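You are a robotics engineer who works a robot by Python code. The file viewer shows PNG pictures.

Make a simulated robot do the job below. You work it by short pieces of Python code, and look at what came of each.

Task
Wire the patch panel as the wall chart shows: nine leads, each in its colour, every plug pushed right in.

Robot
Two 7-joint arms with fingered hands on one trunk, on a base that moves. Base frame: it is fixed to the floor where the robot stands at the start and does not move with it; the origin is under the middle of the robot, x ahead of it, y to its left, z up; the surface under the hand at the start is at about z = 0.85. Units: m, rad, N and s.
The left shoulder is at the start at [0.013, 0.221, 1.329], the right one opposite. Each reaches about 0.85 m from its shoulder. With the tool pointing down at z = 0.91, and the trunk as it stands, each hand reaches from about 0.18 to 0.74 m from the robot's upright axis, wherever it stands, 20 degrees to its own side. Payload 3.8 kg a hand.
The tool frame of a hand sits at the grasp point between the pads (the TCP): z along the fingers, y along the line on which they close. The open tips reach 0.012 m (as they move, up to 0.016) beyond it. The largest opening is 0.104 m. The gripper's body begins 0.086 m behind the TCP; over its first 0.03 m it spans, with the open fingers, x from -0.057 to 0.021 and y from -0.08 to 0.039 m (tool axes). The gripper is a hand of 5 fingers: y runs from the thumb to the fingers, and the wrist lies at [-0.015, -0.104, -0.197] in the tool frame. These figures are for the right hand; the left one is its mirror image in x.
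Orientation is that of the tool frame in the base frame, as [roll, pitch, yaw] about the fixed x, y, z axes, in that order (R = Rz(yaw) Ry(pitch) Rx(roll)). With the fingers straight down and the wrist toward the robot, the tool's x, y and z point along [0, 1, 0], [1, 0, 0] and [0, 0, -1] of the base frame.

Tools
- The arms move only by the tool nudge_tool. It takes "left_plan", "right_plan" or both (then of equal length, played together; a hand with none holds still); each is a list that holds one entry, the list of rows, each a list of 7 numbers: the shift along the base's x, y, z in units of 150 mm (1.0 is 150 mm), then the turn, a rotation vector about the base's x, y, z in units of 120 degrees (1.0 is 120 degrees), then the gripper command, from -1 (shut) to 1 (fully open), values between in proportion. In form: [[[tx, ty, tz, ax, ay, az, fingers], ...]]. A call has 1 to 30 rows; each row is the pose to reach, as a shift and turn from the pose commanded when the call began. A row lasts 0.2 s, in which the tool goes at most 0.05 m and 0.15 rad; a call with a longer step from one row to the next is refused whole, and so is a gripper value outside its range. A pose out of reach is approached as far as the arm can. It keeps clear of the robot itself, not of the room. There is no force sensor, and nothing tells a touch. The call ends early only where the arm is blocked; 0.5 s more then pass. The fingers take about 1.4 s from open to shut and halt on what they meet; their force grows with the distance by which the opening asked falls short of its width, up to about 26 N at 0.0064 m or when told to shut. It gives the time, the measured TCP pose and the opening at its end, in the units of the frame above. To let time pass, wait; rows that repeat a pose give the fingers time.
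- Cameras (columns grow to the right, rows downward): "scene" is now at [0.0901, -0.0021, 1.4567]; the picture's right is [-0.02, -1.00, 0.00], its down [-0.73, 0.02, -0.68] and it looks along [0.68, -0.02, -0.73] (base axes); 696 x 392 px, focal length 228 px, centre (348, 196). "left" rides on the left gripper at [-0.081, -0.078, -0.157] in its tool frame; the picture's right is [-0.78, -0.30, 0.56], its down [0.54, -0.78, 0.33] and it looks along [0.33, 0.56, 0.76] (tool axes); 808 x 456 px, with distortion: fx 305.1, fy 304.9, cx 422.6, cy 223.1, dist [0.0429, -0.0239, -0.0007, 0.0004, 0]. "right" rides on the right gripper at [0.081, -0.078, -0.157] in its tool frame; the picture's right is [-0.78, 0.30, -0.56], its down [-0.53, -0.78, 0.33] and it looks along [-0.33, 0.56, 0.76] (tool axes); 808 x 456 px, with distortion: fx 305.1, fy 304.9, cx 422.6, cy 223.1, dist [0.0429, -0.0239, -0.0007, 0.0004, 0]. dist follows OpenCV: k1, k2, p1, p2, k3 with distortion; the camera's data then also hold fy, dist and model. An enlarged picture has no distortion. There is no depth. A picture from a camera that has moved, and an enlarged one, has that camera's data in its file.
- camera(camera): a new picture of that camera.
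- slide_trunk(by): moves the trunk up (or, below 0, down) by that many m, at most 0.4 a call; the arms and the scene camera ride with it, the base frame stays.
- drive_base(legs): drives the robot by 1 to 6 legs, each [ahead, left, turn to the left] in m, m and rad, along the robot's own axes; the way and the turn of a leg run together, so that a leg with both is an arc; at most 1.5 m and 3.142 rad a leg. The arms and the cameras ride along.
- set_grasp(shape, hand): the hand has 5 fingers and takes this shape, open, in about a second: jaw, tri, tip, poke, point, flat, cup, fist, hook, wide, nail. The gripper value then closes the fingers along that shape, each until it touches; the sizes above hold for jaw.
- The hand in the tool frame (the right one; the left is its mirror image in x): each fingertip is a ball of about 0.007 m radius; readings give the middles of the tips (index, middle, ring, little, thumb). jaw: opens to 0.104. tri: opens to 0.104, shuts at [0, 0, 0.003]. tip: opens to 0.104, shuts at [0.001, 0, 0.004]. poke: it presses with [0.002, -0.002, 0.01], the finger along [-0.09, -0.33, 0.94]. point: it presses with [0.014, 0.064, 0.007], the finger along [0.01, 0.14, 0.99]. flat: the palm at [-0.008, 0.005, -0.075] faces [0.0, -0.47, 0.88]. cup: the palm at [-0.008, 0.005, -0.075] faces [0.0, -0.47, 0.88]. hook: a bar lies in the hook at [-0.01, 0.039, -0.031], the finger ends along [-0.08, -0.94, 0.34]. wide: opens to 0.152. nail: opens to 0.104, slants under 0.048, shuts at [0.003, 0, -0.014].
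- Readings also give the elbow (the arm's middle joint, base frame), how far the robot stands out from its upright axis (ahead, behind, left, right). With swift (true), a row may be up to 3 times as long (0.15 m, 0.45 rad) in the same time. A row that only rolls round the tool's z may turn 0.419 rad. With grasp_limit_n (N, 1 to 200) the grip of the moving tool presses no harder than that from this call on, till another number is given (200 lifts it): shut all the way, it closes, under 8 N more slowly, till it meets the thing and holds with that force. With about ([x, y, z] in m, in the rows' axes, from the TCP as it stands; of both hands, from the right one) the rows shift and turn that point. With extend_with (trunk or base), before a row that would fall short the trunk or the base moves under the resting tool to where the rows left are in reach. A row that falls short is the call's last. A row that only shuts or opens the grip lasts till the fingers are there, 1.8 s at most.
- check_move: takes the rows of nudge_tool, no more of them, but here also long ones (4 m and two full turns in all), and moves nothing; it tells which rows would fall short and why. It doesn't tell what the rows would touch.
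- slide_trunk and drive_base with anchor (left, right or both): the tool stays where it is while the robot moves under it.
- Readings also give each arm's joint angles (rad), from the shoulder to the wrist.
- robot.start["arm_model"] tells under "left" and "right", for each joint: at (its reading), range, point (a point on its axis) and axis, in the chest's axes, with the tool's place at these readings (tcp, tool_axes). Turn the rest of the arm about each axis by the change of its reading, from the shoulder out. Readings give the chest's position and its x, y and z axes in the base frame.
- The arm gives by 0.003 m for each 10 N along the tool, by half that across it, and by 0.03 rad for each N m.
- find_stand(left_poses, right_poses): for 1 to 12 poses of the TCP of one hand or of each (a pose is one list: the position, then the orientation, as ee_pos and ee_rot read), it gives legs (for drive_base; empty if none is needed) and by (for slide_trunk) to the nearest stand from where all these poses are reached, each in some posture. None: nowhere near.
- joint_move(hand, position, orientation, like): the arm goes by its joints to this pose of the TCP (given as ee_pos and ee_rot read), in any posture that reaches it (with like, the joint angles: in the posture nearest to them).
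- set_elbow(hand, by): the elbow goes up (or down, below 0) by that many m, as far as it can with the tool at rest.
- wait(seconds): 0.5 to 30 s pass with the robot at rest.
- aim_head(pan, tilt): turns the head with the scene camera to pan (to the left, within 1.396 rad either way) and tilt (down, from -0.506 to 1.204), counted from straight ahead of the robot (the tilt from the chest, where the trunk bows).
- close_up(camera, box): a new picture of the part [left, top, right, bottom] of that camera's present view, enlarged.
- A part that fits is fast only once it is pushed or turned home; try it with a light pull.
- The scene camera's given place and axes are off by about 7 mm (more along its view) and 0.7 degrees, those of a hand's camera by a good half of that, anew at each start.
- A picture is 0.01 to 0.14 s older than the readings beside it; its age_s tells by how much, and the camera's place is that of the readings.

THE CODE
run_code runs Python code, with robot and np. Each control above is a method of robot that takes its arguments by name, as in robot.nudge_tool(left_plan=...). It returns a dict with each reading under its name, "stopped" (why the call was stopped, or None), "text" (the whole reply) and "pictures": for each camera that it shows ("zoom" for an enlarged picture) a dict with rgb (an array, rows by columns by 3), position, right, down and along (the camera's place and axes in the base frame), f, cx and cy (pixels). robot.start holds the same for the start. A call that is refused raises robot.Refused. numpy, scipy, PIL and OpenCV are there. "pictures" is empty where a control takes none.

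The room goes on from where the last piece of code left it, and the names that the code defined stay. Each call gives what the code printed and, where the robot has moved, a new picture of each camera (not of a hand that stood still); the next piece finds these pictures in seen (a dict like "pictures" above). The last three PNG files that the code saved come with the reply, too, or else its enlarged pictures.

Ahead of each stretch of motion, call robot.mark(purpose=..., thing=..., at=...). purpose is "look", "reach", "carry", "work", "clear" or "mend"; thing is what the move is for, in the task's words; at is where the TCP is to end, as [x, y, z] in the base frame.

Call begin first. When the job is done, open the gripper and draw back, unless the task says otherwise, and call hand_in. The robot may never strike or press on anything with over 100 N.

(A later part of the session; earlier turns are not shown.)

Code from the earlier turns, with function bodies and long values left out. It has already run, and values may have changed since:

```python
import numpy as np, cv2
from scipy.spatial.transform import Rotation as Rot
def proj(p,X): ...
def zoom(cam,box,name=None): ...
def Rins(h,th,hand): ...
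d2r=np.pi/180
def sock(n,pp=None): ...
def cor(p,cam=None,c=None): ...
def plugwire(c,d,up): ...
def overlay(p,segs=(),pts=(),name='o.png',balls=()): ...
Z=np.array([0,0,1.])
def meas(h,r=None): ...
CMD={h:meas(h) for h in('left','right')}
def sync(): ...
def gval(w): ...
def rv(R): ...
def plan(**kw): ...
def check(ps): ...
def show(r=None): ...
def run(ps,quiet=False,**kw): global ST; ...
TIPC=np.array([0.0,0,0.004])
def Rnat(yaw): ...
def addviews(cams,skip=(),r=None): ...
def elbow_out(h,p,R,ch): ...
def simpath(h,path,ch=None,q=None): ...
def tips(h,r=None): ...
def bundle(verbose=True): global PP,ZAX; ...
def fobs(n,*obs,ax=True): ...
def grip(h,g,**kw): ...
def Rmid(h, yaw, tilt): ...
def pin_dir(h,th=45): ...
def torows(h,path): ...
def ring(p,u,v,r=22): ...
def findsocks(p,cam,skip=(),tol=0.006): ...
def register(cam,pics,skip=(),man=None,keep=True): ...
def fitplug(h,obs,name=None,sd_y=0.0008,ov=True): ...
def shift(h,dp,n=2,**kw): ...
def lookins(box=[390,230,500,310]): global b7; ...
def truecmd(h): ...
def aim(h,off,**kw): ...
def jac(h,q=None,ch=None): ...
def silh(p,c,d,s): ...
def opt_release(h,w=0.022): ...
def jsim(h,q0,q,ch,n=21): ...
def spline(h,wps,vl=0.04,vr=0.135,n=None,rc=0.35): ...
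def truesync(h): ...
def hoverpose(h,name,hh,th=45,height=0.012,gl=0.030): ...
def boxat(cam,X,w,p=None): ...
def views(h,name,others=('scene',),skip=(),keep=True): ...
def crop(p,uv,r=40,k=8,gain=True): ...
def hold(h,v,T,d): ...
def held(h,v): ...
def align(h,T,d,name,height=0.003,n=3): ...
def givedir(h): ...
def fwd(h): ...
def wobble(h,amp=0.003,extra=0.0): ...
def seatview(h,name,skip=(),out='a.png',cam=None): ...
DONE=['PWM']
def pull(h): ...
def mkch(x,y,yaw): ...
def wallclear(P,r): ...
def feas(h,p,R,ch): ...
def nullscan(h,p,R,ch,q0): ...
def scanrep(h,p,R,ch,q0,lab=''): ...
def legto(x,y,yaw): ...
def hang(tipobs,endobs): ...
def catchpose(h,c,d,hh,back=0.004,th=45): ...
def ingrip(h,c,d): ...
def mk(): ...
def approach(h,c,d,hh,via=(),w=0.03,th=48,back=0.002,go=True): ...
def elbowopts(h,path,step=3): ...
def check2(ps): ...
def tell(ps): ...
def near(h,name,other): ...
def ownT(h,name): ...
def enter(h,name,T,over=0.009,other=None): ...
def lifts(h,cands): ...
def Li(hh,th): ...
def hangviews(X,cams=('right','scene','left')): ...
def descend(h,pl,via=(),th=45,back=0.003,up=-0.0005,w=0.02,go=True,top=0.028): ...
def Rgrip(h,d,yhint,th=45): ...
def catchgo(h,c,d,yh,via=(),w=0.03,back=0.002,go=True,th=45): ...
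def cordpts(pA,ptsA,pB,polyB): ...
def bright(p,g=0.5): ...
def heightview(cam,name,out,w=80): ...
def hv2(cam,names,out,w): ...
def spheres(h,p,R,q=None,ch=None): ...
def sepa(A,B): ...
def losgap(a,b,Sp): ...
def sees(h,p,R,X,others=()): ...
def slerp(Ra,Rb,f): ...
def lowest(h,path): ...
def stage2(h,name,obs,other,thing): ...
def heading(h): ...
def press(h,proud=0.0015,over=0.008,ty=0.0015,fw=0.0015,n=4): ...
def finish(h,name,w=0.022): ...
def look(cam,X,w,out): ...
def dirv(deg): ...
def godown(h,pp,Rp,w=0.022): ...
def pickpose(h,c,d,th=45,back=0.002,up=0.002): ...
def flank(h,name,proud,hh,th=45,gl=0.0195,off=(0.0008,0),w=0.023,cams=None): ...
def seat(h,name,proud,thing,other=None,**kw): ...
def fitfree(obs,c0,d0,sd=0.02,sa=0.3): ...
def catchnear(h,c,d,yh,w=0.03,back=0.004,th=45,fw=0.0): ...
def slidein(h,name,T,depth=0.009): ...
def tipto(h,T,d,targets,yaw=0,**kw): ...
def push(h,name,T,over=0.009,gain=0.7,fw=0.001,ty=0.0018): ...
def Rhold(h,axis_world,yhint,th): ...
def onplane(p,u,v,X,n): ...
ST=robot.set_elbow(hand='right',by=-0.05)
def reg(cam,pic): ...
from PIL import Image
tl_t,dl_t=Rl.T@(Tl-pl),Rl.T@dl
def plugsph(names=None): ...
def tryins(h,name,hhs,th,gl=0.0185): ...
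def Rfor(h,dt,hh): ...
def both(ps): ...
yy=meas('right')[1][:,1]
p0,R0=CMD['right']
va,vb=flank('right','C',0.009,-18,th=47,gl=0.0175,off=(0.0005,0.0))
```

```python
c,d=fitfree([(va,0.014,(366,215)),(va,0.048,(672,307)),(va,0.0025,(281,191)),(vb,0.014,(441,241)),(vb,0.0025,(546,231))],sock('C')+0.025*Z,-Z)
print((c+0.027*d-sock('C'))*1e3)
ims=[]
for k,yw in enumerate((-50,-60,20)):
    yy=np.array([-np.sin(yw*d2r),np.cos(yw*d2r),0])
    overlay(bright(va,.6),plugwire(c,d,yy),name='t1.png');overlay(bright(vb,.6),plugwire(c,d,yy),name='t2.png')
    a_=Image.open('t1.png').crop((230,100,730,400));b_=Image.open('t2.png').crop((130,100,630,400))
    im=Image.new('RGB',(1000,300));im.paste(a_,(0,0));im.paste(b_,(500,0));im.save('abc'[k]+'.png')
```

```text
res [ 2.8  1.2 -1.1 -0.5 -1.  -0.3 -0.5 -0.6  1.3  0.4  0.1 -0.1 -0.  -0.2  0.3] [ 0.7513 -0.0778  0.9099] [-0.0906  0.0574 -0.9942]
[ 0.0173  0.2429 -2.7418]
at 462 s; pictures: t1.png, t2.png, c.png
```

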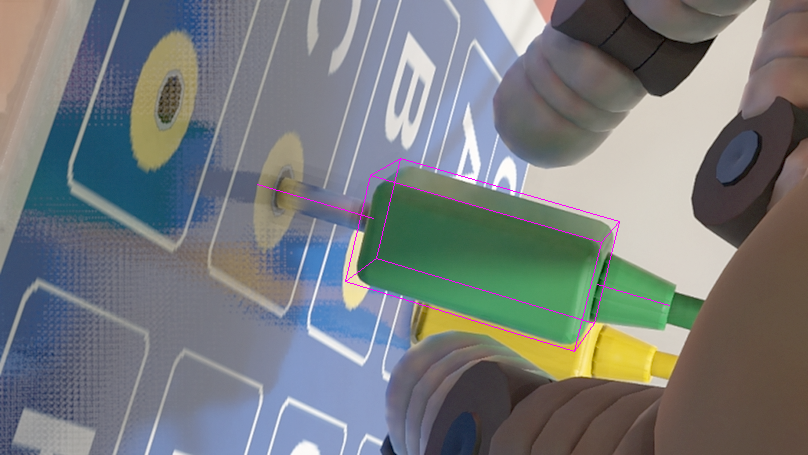

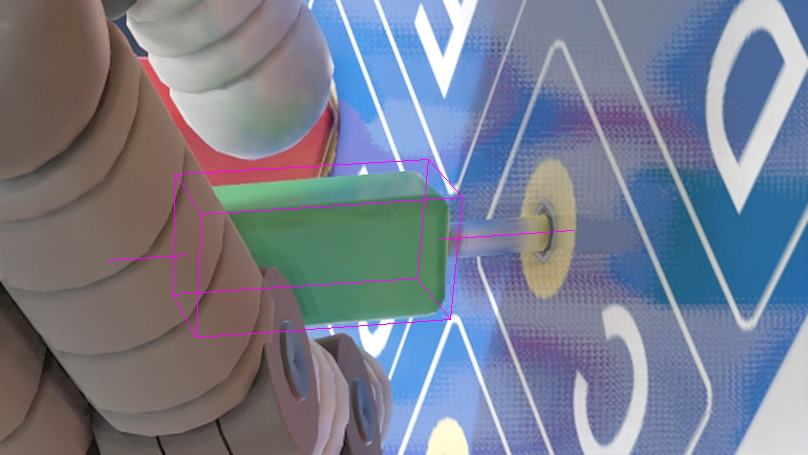

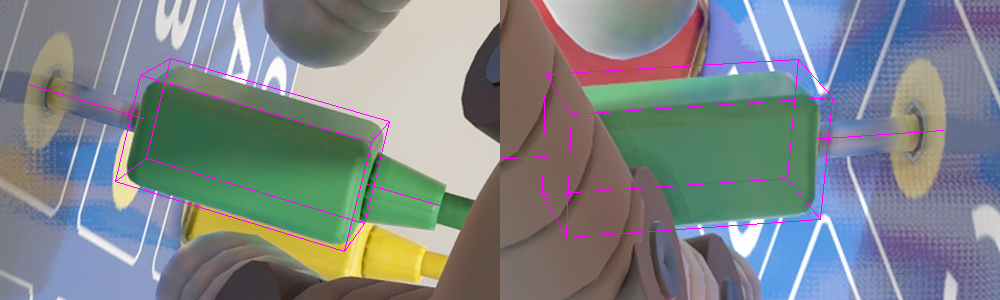

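```python
truesync('right');p0,R0=CMD['right'];yw=11
Rg=Rgrip('right',slerp(np.eye(3),np.eye(3),0)@((d-Z)/np.linalg.norm(d-Z)),np.array([-np.sin(yw*d2r),np.cos(yw*d2r),0]),46)
pg=c-0.005*d-Rg@TIPC
piv0=p0+R0@TIPC;piv1=c-0.005*d
path=[]
for f in (0.12,0.35,0.6,0.85,1.0):
    R_=slerp(R0,Rg,f);path.append((piv0+(piv1-piv0)*min(1,f*1.6)-R_@TIPC,R_,gval(0.028)))
if tell({'right':path}):
    S=spheres('right',pg,Rg);P=plugsph();print(sepa(S,P), sepa(S,spheres('left',*meas('left'))))
    run({'right':path})
    va=heightview('right','C','a.png',135);vb=heightview('left','C','b.png',90)
    yy=np.array([-np.sin(20*d2r),np.cos(20*d2r),0])
    for v_,o in((va,'a.png'),(vb,'b.png')): overlay(bright(v_,.7),plugwire(c,d,yy),balls=[(t,.007) for t in tips('right')],name=o)
    ingrip('right',c,d)
```

```text
every row is in reach
right 5 rows | sim err 0.000 clear 0.079 at 0 [ 0.3317 -0.3453  1.0456] end q [ 1.17  0.42 -1.2   1.32  1.72 -0.79 -1.77] elbow [ 0.3472 -0.3476  1.0715]
0.008788613676287051 0.08898823476357197
left pos [0.7552 0.0761 0.9732] err mm [ 0.2  1.1 -1.8] rot err [0.003 0.003 0.006] gap 0.0051 q [1.492, 1.265, -1.651, 2.112, 0.576, -0.513, -0.03] elbow [0.4516, 0.4592, 1.174]
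right pos [ 0.7497 -0.0802  0.9167] err mm [ 0.7 -1.5 -1.1] rot err [ 0.01  -0.003 -0.005] gap 0.0267 q [1.131, 0.412, -1.145, 1.323, 1.688, -0.806, -1.763] elbow [0.3405, -0.3466, 1.0659]
t 463.7 stopped None chest [0.1629, 0.0379, 1.1982]
right [[], ['E'], ['D', 'E', 'H']] dx [-0.9 -0.6 -0.2 -1.1  0.1  0.2] rms mm 0.057
left [[], ['B', 'D'], ['DGND', 'B', 'D']] dx [-0.2  0.2 -0.8 -0.1  0.1  0. ] rms mm 0.013
plug centre from pinch: ahead -0.2, to index 2.6, below 3.8 mm
at 464 s; pictures: scene, right, a.png, b.png
```

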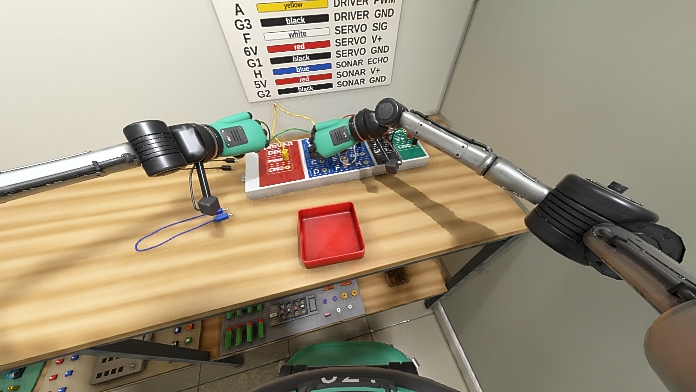

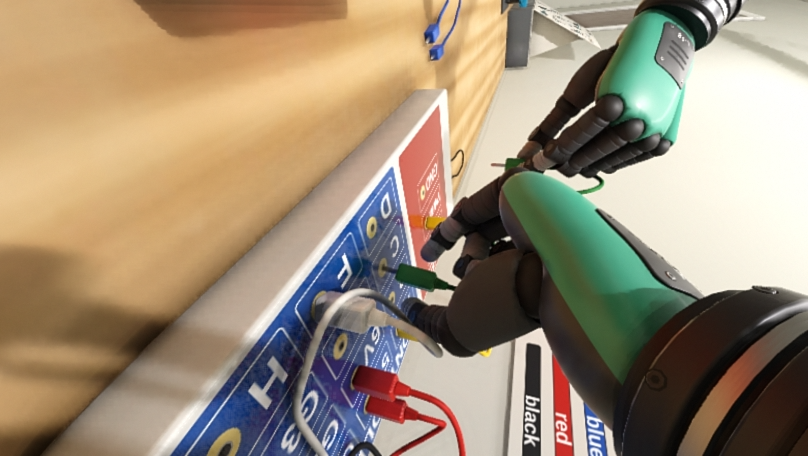

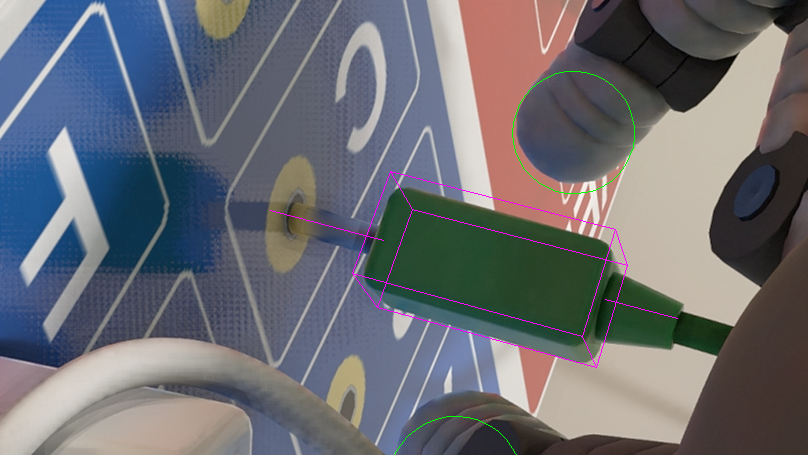

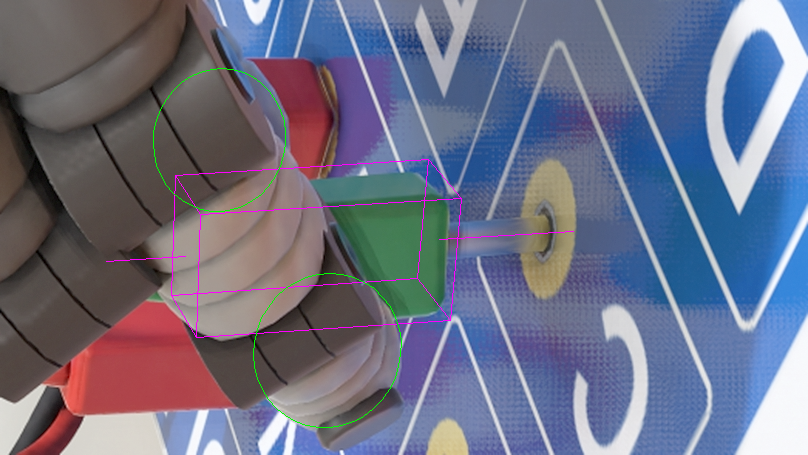

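```python
truesync('right');p0,R0=CMD['right']
run({'right':[(p0+0.001*Z+0.001*R0[:,1],R0,-1)]},grasp_limit_n=12,quiet=True);grip('right',-1,quiet=True);print(ST['right_fingertips'][0],ST['right_fingertips'][4])
va=heightview('right','C','a.png',135);vb=heightview('left','C','b.png',90)
for v_,o in((va,'a.png'),(vb,'b.png')): overlay(bright(v_,.7),plugwire(c,d,R0[:,1]),balls=[(t,.007) for t in tips('right')],name=o)
ingrip('right',c,d)
t_=tips('right');ok=0.0185<np.linalg.norm(t_[0]-t_[1])<0.025;print(ok)
if ok:
    T=c+0.027*d
    ax=np.cross(d,-Z);Rc=Rot.from_euler('z',-24*d2r).as_matrix()@Rot.from_rotvec(ax/np.linalg.norm(ax)*np.arccos(-d[2])).as_matrix()
    p,R=meas('right');truesync('right');R0=CMD['right'][1];path=[]
    for f,hz in ((0,0.001),(0.15,0.005),(0.42,0.006),(0.7,0.006),(0.92,0.005),(1,0.0045)):
        Rf=slerp(np.eye(3),Rc,f);path.append((sock('C')+hz*Z+Rf@(p-T),Rf@R0,-1))
    if tell({'right':path}):
        run({'right':path},grasp_limit_n=15);print(ST['right_fingertips'][0],ST['right_fingertips'][4])
        vo,v2=views('right','C',others=('left',),skip=DONE+['C'])
```

```text
[0.0008, 0.0108, 0.0051] [0.0006, -0.0104, 0.0027]
right [[], ['B', 'E'], ['B', 'D', 'E', 'H']] dx [-0.9  0.6  0.3 -2.7  0.3 -0.6] rms mm 0.037
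left [[], ['B', 'D'], ['DGND', 'B', 'D']] dx [-0.1  0.2 -0.8 -0.3  0.  -0.1] rms mm 0.013
plug centre from pinch: ahead 0.4, to index -0.3, below 5.7 mm
True
every row is in reach
right 6 rows | sim err 0.000 clear 0.075 at 3 [ 0.3403 -0.3614  1.0792] end q [ 1.16  0.46 -1.3   1.61  0.8  -0.67 -0.71] elbow [ 0.34   -0.3551  1.0696]
left pos [0.7552 0.0761 0.9732] err mm [ 0.2  1.1 -1.8] rot err [0.003 0.003 0.006] gap 0.0051 q [1.492, 1.265, -1.651, 2.112, 0.576, -0.513, -0.03] elbow [0.4516, 0.4592, 1.174]
right pos [ 0.7461 -0.0745  0.9272] err mm [0.  1.  1.1] rot err [ 0.008 -0.005 -0.001] gap 0.0009 q [1.14, 0.454, -1.274, 1.621, 0.787, -0.681, -0.721] elbow [0.3391, -0.3547, 1.0627]
t 466.9 stopped None chest [0.1629, 0.0378, 1.1983]
[0.0008, 0.0108, 0.0051] [-0.0022, -0.0099, 0.0034]
right [['B'], ['DGND'], ['D', 'G3']] dx [ 0.4 -0.  -0.5 -0.4  1.8  0.4] rms mm 0.167
left [['B'], ['DGND', 'B', 'D']] dx [-0.1  0.4 -0.7 -0.2  0.1 -0.3] rms mm 0.029
at 467 s; pictures: scene, right, a.png, b.png
```

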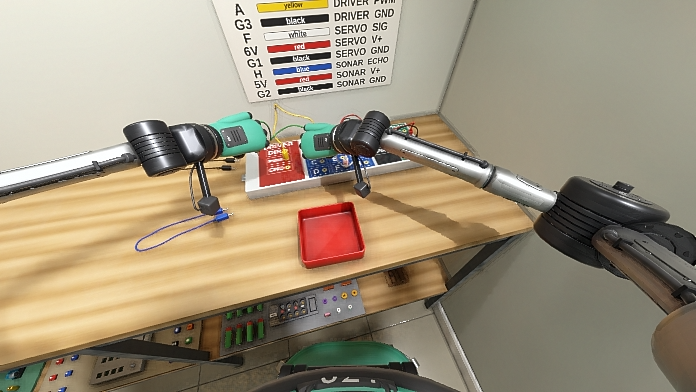

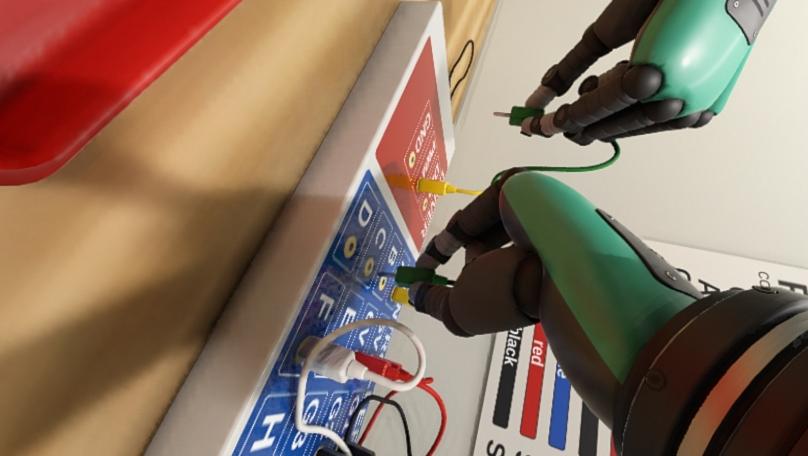

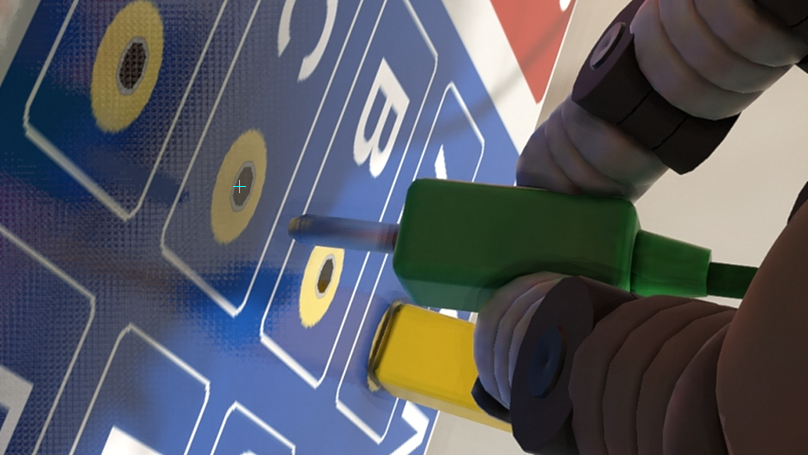

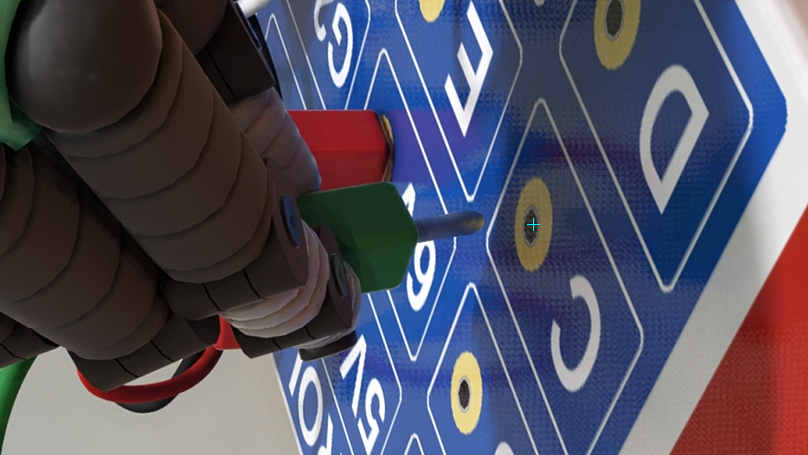

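```python
obs=[(vo,0,(288,227)),(vo,None,(390,238)),(vo,0.048,(710,279)),(v2,0,(484,220)),(v2,None,(420,230))]
T,d=fitplug('right',obs,name='C',ov=True)
```

```text
tip [ 0.75   -0.0791  0.8927] dir [-0.0128 -0.1316 -0.9912] tilt deg 7.6 | tool tip [ 0.0226 -0.0027  0.0266] dir [ 0.7325 -0.1036  0.6728] grip from tip 0.0324 off -0.0003 -0.0006 res [ 0.4 -0.6 -0.5 -0.5  0.1  0.   0.5 -0.6 -2.6 -0.3 -0.2 -0.1]
offset mm [ 1.19 -2.67  6.91]
at 467 s; pictures: a.png, b.png
```

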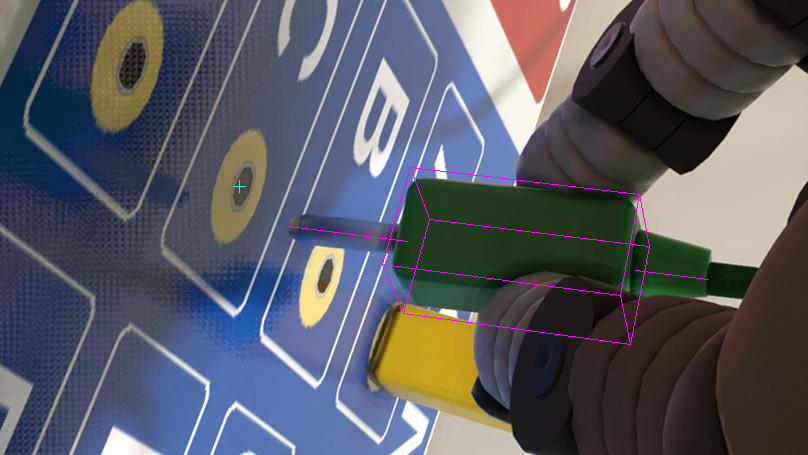

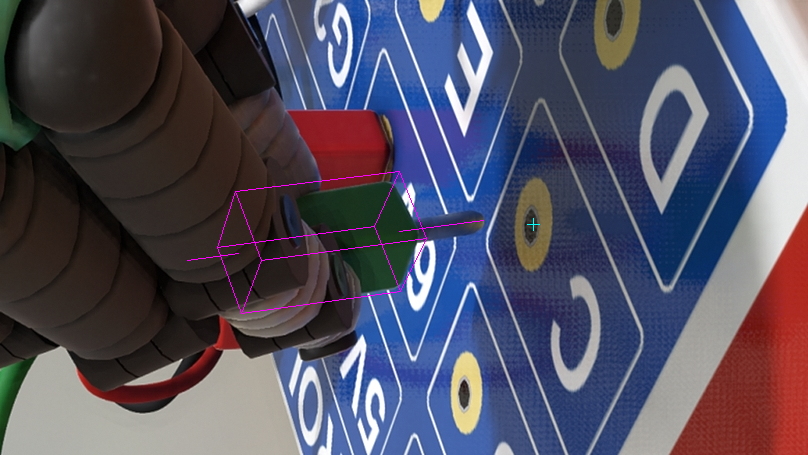

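```python
hold('right',vo,T,d)
robot.mark(purpose='work',thing='green plug into C',at=list(map(float,CMD['right'][0]-0.022*Z)))
align('right',T,d,'C')
T,d,vo,v2=near('right','C','left')
```

```text
lag [-0.0003 -0.0012 -0.0018]
left pos [0.7552 0.0762 0.9732] err mm [ 0.2  1.2 -1.8] rot err [0.003 0.003 0.006] gap 0.0051 q [1.492, 1.265, -1.651, 2.112, 0.576, -0.513, -0.03] elbow [0.4516, 0.4592, 1.174]
right pos [ 0.7446 -0.0762  0.9233] err mm [ 0.1  0.2 -0.2] rot err [0.002 0.    0.   ] gap 0.0009 q [1.093, 0.492, -1.25, 1.621, 0.859, -0.565, -0.738] elbow [0.33, -0.3635, 1.0568]
t 467.9 stopped None chest [0.163, 0.0379, 1.1983]
right [['B', 'D'], [], ['B', 'D']] dx [-1.   0.3  0.4  0.6 -1.3  0.2] rms mm 0.037
left [['B'], ['DGND', 'B', 'D']] dx [-0.1  0.3 -0.6  0.4 -0.3 -0.2] rms mm 0.023
offset [-0.38 -0.44  3.  ] dir [-0.0057 -0.0077 -1.    ]
at 468 s; pictures: scene, right, a.png, b.png
```

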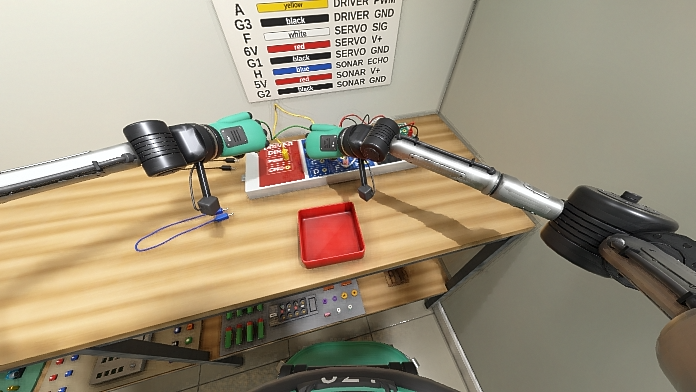

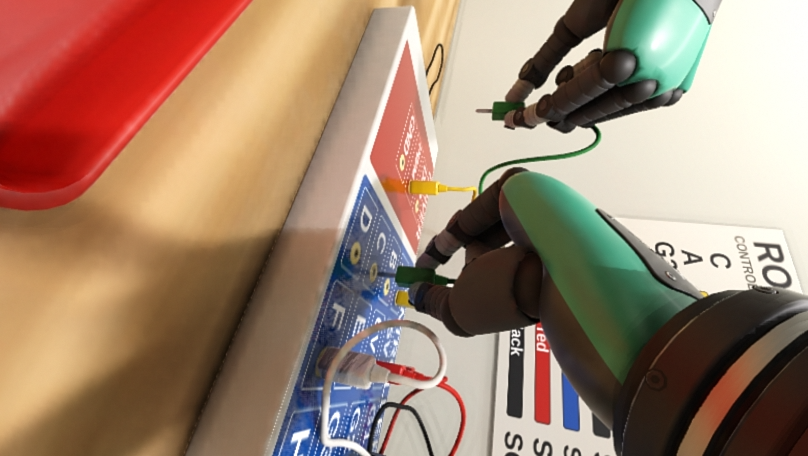

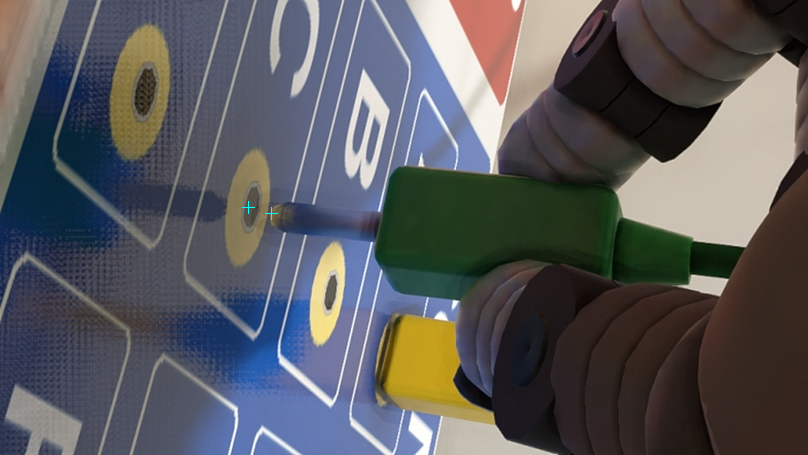

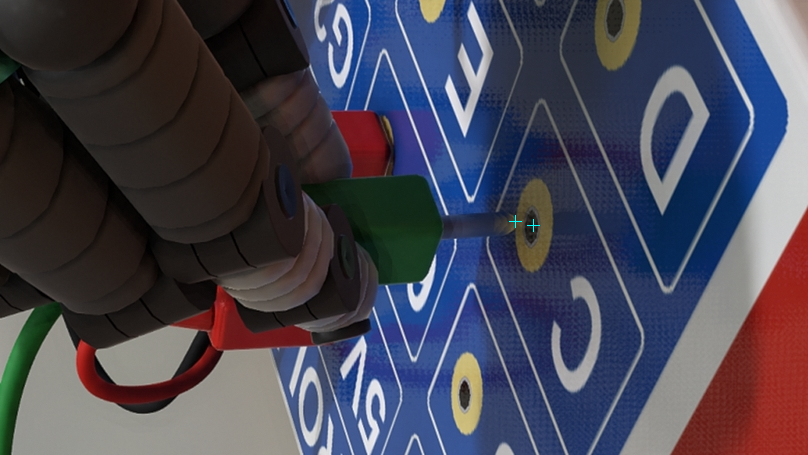

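```python
truesync('right')
push('right','C',T,over=0.010);print(ST['right_fingertips'][0],ST['right_fingertips'][4])
va=heightview('right','C','a.png',135)
yy=meas('right')[1][:,1]
vb=heightview('left','C','b.png',50);overlay(bright(vb,.6),plugwire(sock('C')+0.013*Z,-Z,yy),name='b.png')
```

```text
give [0.1763 0.1854 1.    ]
left pos [0.7536 0.0751 0.973 ] err mm [-1.4  0.1 -2. ] rot err [ 0.001 -0.001  0.007] gap 0.0051 q [1.492, 1.265, -1.651, 2.11, 0.576, -0.511, -0.028] elbow [0.4516, 0.4592, 1.174]
right pos [ 0.7448 -0.0756  0.9043] err mm [ 1.3  4.  10. ] rot err [ 0.009 -0.016 -0.002] gap 0.0009 q [1.058, 0.49, -1.26, 1.593, 0.841, -0.506, -0.759] elbow [0.3213, -0.3587, 1.0505]
t 469.6 stopped None chest [0.1618, 0.0387, 1.197]
[0.0001, 0.0113, 0.005] [-0.0033, -0.0087, 0.0037]
right [[], [], []] dx [0. 0. 0. 0. 0. 0.] rms mm None
left [[], ['B', 'D', 'E'], ['DGND', 'B', 'D']] dx [-0.   0.7  0.4  0.   1.2  0.9] rms mm 0.027
at 470 s; pictures: scene, right, a.png, b.png
```

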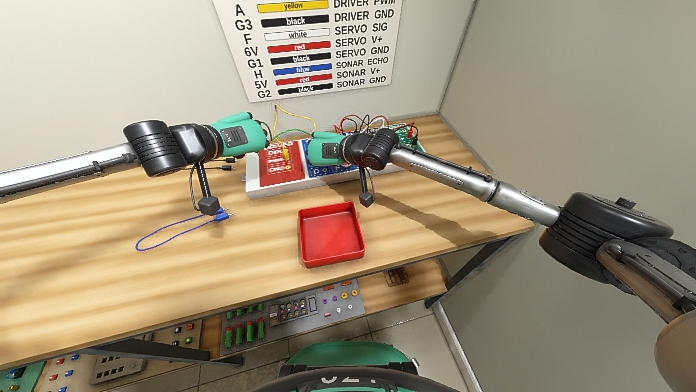

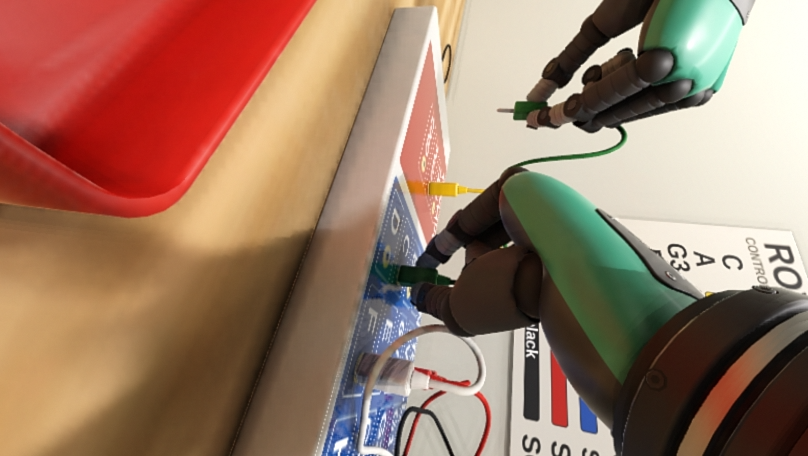

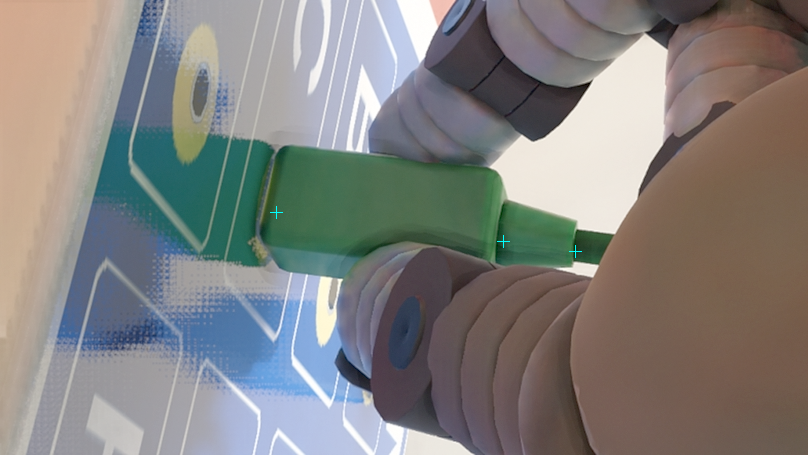

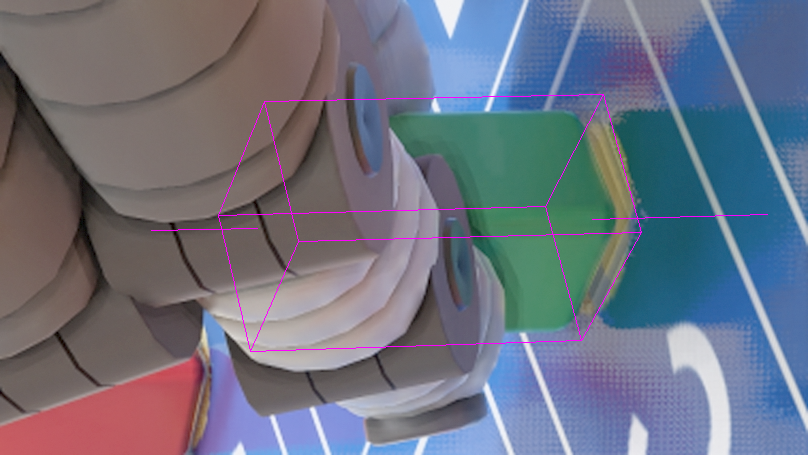

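```python
c0=CMD['right'][0]-0.004*givedir('right');R_=CMD['right'][1]
run({'right':[(CMD['right'][0],R_,-1)]+[(c0+0.0018*np.array([np.cos(a_),np.sin(a_),0]),R_,-1) for a_ in np.linspace(-np.pi/2,1.5*np.pi,4,endpoint=False)]+[(c0,R_,-1)]},grasp_limit_n=20)
print(ST['right_fingertips'][0],ST['right_fingertips'][4])
va=heightview('right','C','a.png',135)
vb=heightview('left','C','b.png',50);overlay(bright(vb,.6),plugwire(sock('C')+0.013*Z,-Z,yy),name='b.png')
```

```text
left pos [0.7526 0.0755 0.9743] err mm [-2.4  0.5 -0.7] rot err [ 0.001 -0.001  0.007] gap 0.0051 q [1.492, 1.265, -1.651, 2.112, 0.576, -0.511, -0.03] elbow [0.4516, 0.4592, 1.174]
right pos [ 0.7431 -0.0779  0.9007] err mm [ 0.4  2.5 10.4] rot err [ 0.012 -0.02   0.003] gap 0.0009 q [1.049, 0.494, -1.26, 1.592, 0.84, -0.492, -0.761] elbow [0.3203, -0.3623, 1.0428]
t 471.0 stopped None chest [0.1609, 0.0388, 1.1981]
[0.0013, 0.0121, 0.0048] [-0.0052, -0.0073, 0.0022]
right [[], [], []] dx [0. 0. 0. 0. 0. 0.] rms mm None
left [[], ['B', 'D', 'E'], ['DGND', 'B', 'D']] dx [-0.8  1.5 -1.   0.4  0.4 -0.3] rms mm 0.054
at 471 s; pictures: scene, right, a.png, b.png
```

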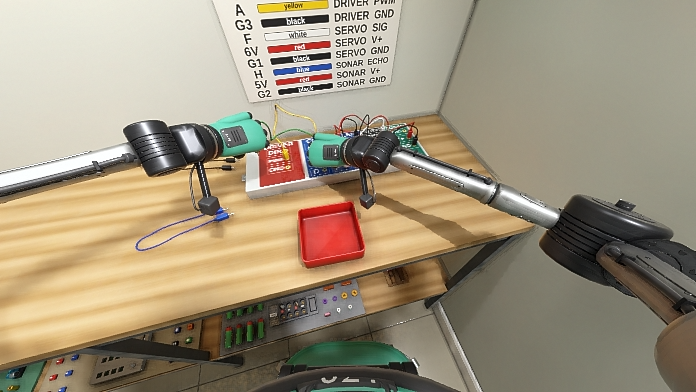

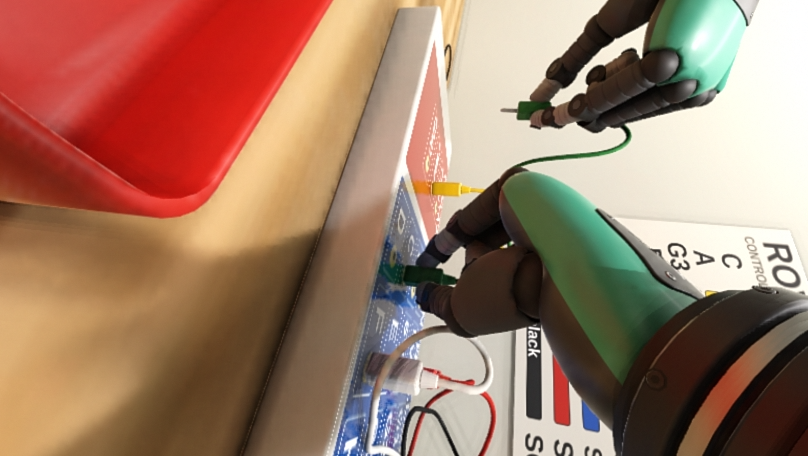

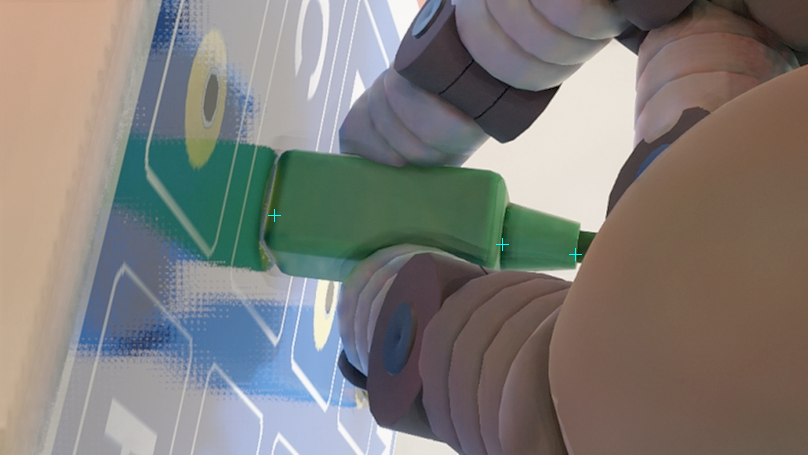

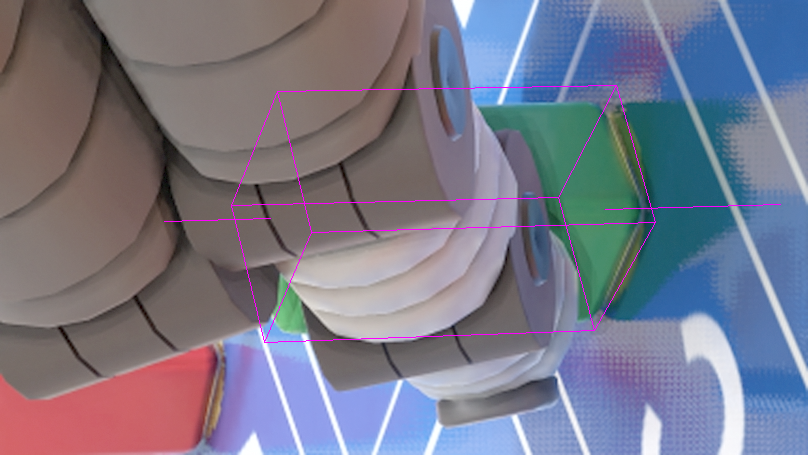

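```python
def foot(cam,name,w=24,g=0.6,z=0.002):
    full=robot.camera(camera=cam)['pictures'][cam]
    v=cor(zoom(cam,boxat(cam,sock(name)+z*Z,w if w>=135 else 135,full)),cam)
    dist=np.linalg.norm(sock(name)-v['position']);r=int(0.016/dist*v['f']);k=400/r
    u,vv=proj(v,sock(name)+z*Z);im=Image.fromarray(bright(v,g)['rgb']).crop((int(u-r*0.66),int(vv-r*.66),int(u+r*.66),int(vv+r*.66))).resize((400,400),Image.BICUBIC);return im
def feet(cam,names,out):
    im=Image.new('RGB',(400*len(names),400))
    for i,n in enumerate(names): im.paste(foot(cam,n),(400*i,0))
    im.save(out)
feet('left',['C','V6','A','PWM'],'a.png');feet('right',['C','F','PWM'],'b.png')
```

```text
at 471 s; pictures: a.png, b.png
```

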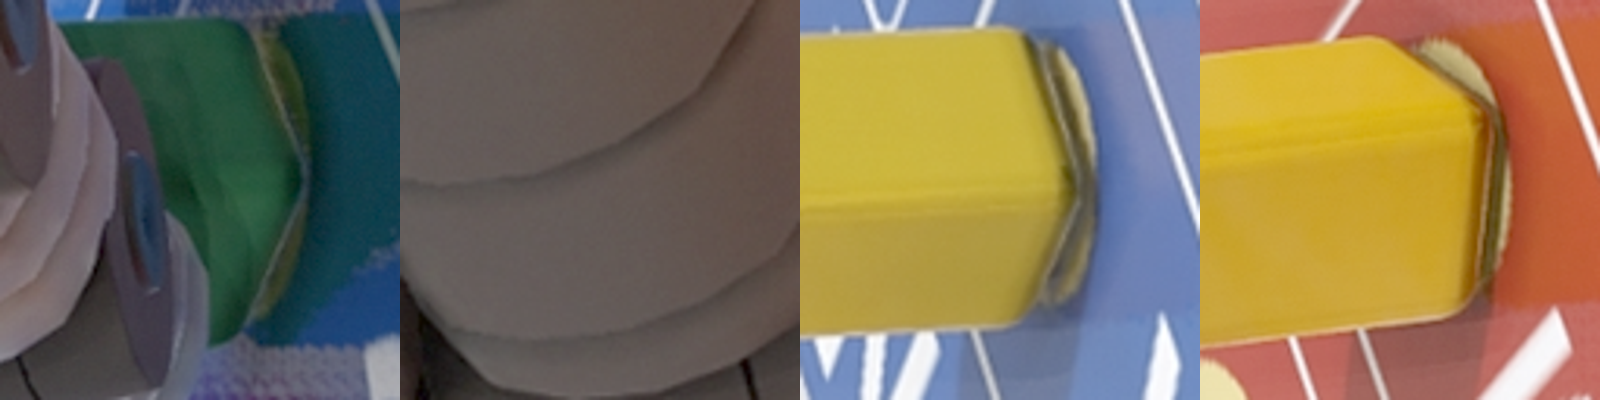

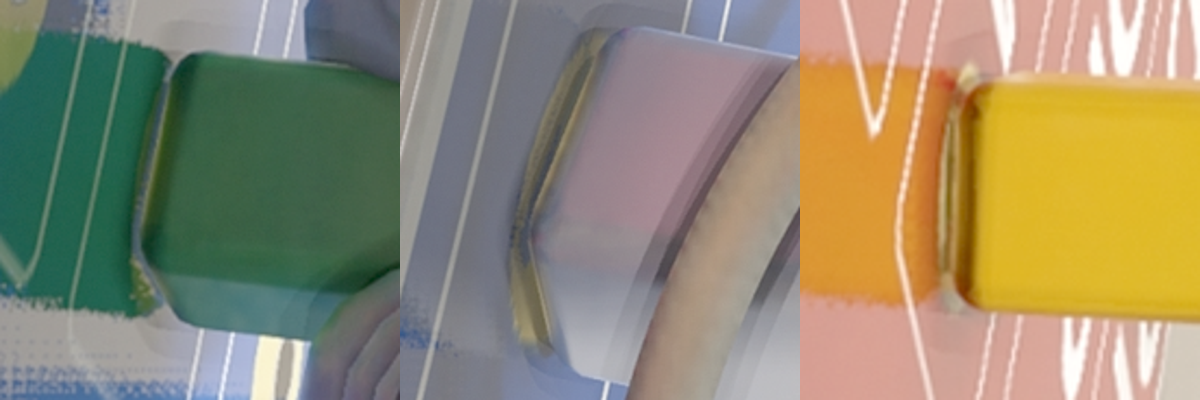

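```python
robot.mark(purpose='work',thing='light pull on the green plug in C',at=list(map(float,meas('right')[0]+0.005*Z)))
pull('right');print(ST['right_fingertips'][0],ST['right_fingertips'][4])
va=heightview('right','C','c.png',135)
feet('left',['C','A'],'a.png');feet('right',['C','PWM'],'b.png')
```

```text
left pos [0.7551 0.0747 0.9719] err mm [ 0.1 -0.3 -3.1] rot err [0.004 0.001 0.006] gap 0.0051 q [1.494, 1.265, -1.651, 2.112, 0.578, -0.513, -0.03] elbow [0.4516, 0.4592, 1.174]
right pos [ 0.7432 -0.0771  0.9041] err mm [ 0.5  0.5 -2.2] rot err [ 0.004  0.002 -0.001] gap 0.0005 q [1.063, 0.492, -1.258, 1.604, 0.845, -0.529, -0.75] elbow [0.3218, -0.3609, 1.0491]
t 471.9 stopped None chest [0.1649, 0.0383, 1.1974]
[0.0021, 0.0115, 0.0062] [-0.0026, -0.0087, 0.0026]
right [[], [], []] dx [0. 0. 0. 0. 0. 0.] rms mm None
at 472 s; pictures: scene, right, c.png, a.png, b.png
```

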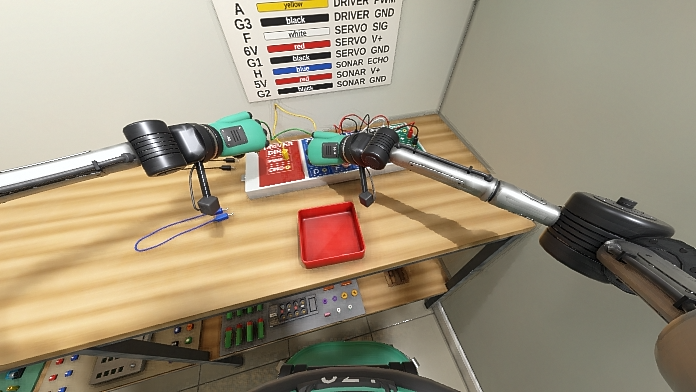

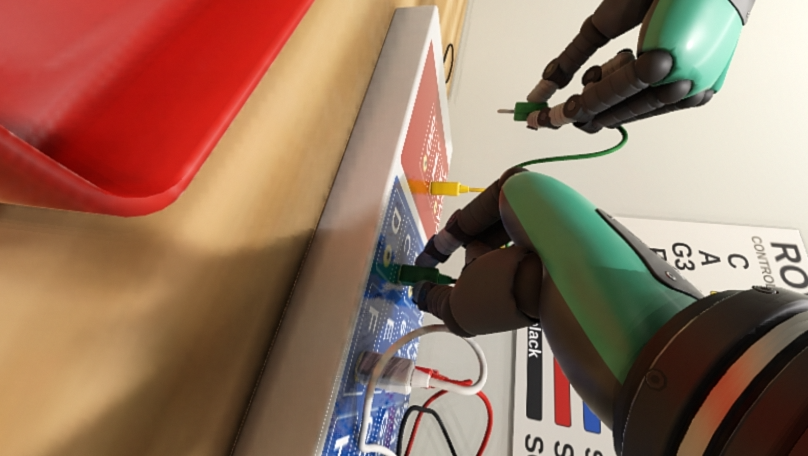

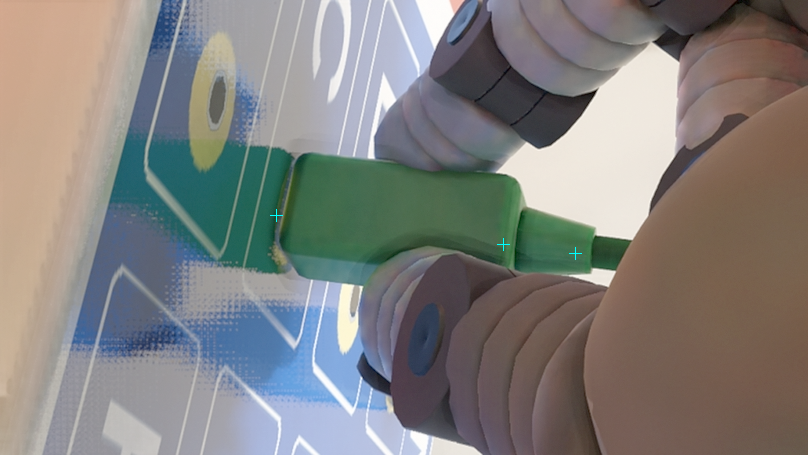

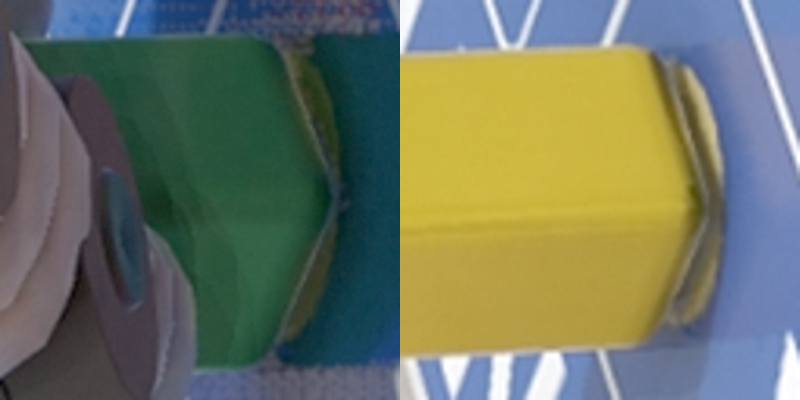

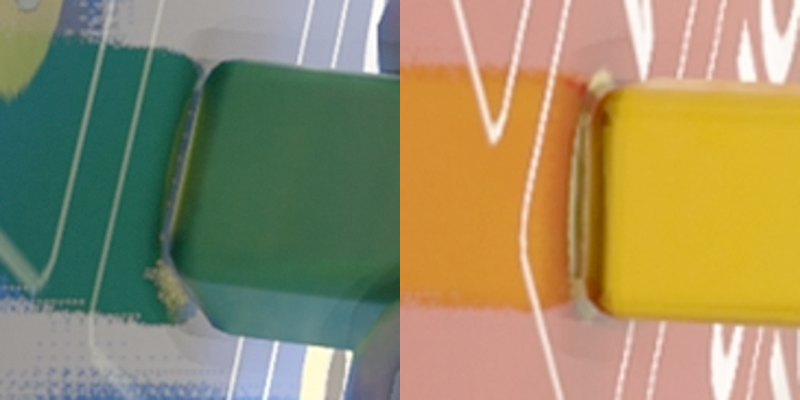

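```python
DONE.append('C')
robot.mark(purpose='clear',thing='green plug in C',at=[0.665,-0.085,0.965])
grip('right',gval(0.022),quiet=True,grasp_limit_n=14);truesync('right')
p0,R0=CMD['right'];Rw=Rins(0*d2r,47*d2r,'right');pw=np.array([0.665,-0.085,0.965])
for hh in (-10,0,10):
    Rw_=Rins(hh*d2r,47*d2r,'right');RD=Rfor('left',dl_t,8);pD=sock('DIR')+0.012*Z-RD@tl_t
    print(hh,[round(sees('right',pw,Rw_,sock('DIR')+k*Z,[spheres('left',pD,RD),plugsph(['C','PWM'])]),3) for k in(0,0.012,0.025)])
ps=plan(right=[(p0-0.035*R0[:,2]+0.004*Z,R0,None),(pw,Rw,gval(0.03))],vl=0.03)
if tell(ps): run(ps)
vr_=look('right',sock('DIR')+0.03*Z,260,'a.png');vl_=look('left',sock('DIR')+0.03*Z,260,'b.png');vs_=look('scene',sock('DIR')+0.03*Z,116,'c.png')
```

```text
-10 [np.float64(0.008), np.float64(0.007), np.float64(0.006)]
0 [np.float64(0.007), np.float64(0.001), np.float64(-0.005)]
10 [np.float64(0.005), np.float64(0.001), np.float64(-0.002)]
every row is in reach
right 5 rows | sim err 0.000 clear 0.019 at 4 [ 0.2912 -0.4145  1.0949] end q [ 1.19  0.73 -1.29  1.93  1.18 -0.65 -1.  ] elbow [ 0.2912 -0.4145  1.0949]
left pos [0.7555 0.0751 0.9744] err mm [ 0.5  0.1 -0.6] rot err [0.004 0.001 0.006] gap 0.0051 q [1.492, 1.265, -1.651, 2.112, 0.576, -0.513, -0.03] elbow [0.4516, 0.4592, 1.174]
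right pos [ 0.6636 -0.0832  0.9646] err mm [-1.4  1.8 -0.4] rot err [ 0.006 -0.007 -0.007] gap 0.0289 q [1.176, 0.73, -1.276, 1.936, 1.154, -0.654, -0.983] elbow [0.2893, -0.4136, 1.0923]
t 474.8 stopped None chest [0.1633, 0.037, 1.1979]
right [['DIR', 'DGND', 'B', 'D'], ['D', 'G3', 'H'], ['G3', 'H']] dx [-1.3  0.3 -0.3 -0.1  2.3 -0.3] rms mm 0.066
left [['DIR', 'DGND'], ['B', 'D', 'E'], ['B', 'D', 'E']] dx [-0.3  0.7  0.7 -0.3 -0.8 -0.1] rms mm 0.016
scene [['DGND'], ['DGND'], []] dx [-0.1 -0.1 -0.   0.3 -0.2  0. ] rms mm 0.007
at 475 s; pictures: scene, right, a.png, b.png, c.png
```

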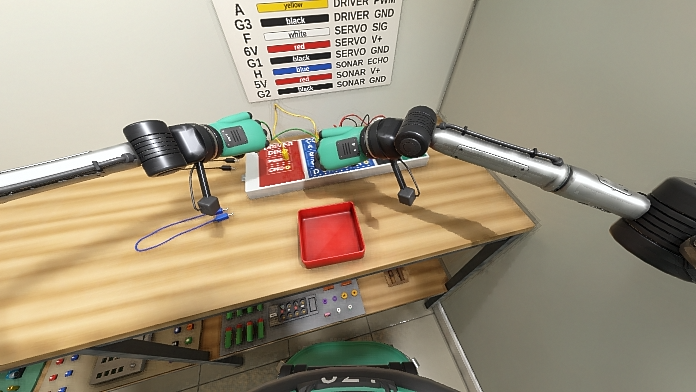

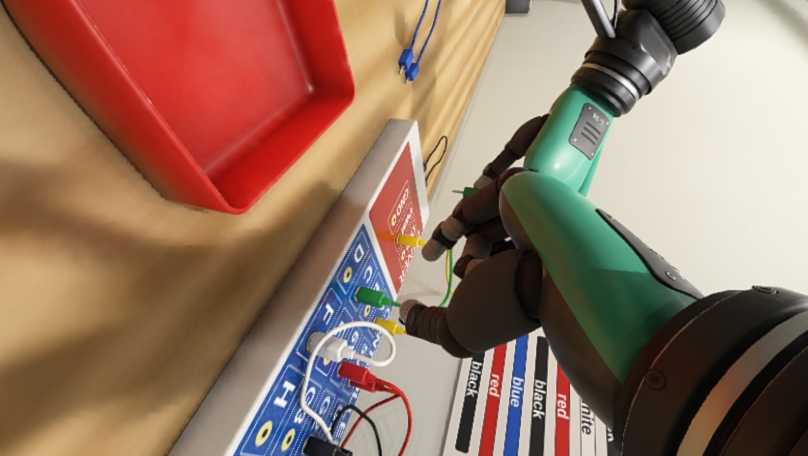

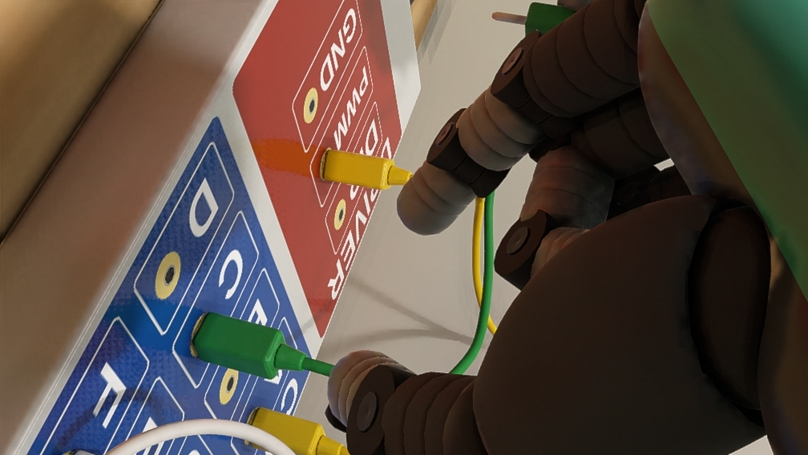

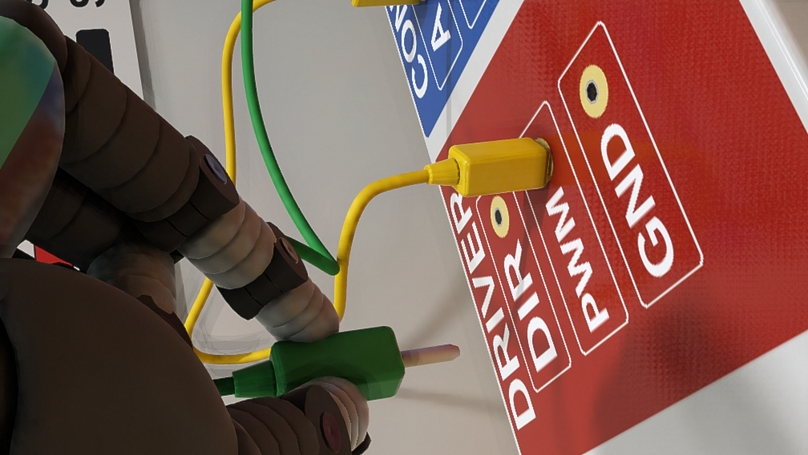

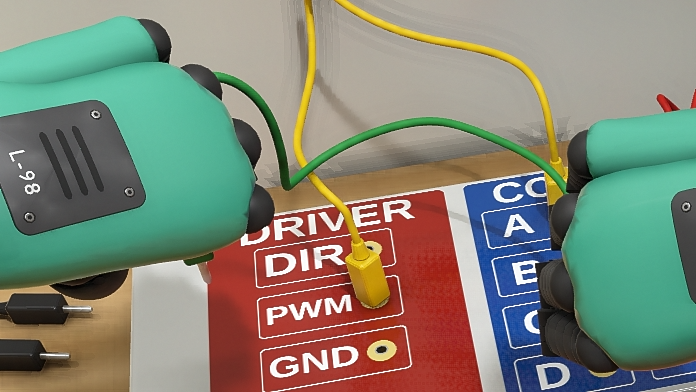

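```python
Y=cordpts(vl_,[(428,176),(400,180),(370,190),(352,215),(344,250),(340,300)],vs_,[(359,240),(352,218),(330,196),(305,172),(298,145),(303,110),(312,60),(308,0)])
G_=cordpts(vl_,[(247,20),(250,90),(265,160),(295,215),(335,268),(300,248)],vs_,[(565,192),(530,160),(480,133),(420,121),(370,132),(325,160),(290,186),(282,150),(260,100),(218,76)])
```

```text
(428, 176) [[0.7914, 0.0151, 0.919]]
(400, 180) [[0.7915, 0.0153, 0.9272]]
(370, 190) [[0.791, 0.0176, 0.9364]]
(352, 215) [[0.7959, 0.022, 0.9416]]
(344, 250) [[0.8063, 0.027, 0.9432]]
(340, 300) [[0.8318, 0.0308, 0.9406]]
(247, 20) [[0.7946, -0.0479, 0.958]]
(250, 90) [[0.8068, -0.0309, 0.9589]]
(265, 160) [[0.8123, -0.0086, 0.9581]]
(295, 215) [[0.8088, 0.013, 0.9539]]
(335, 268) [[0.799, 0.0355, 0.9491]]
(300, 248) [[0.784, 0.0358, 0.9607]]
at 475 s; pictures: none, as the robot has not moved
```

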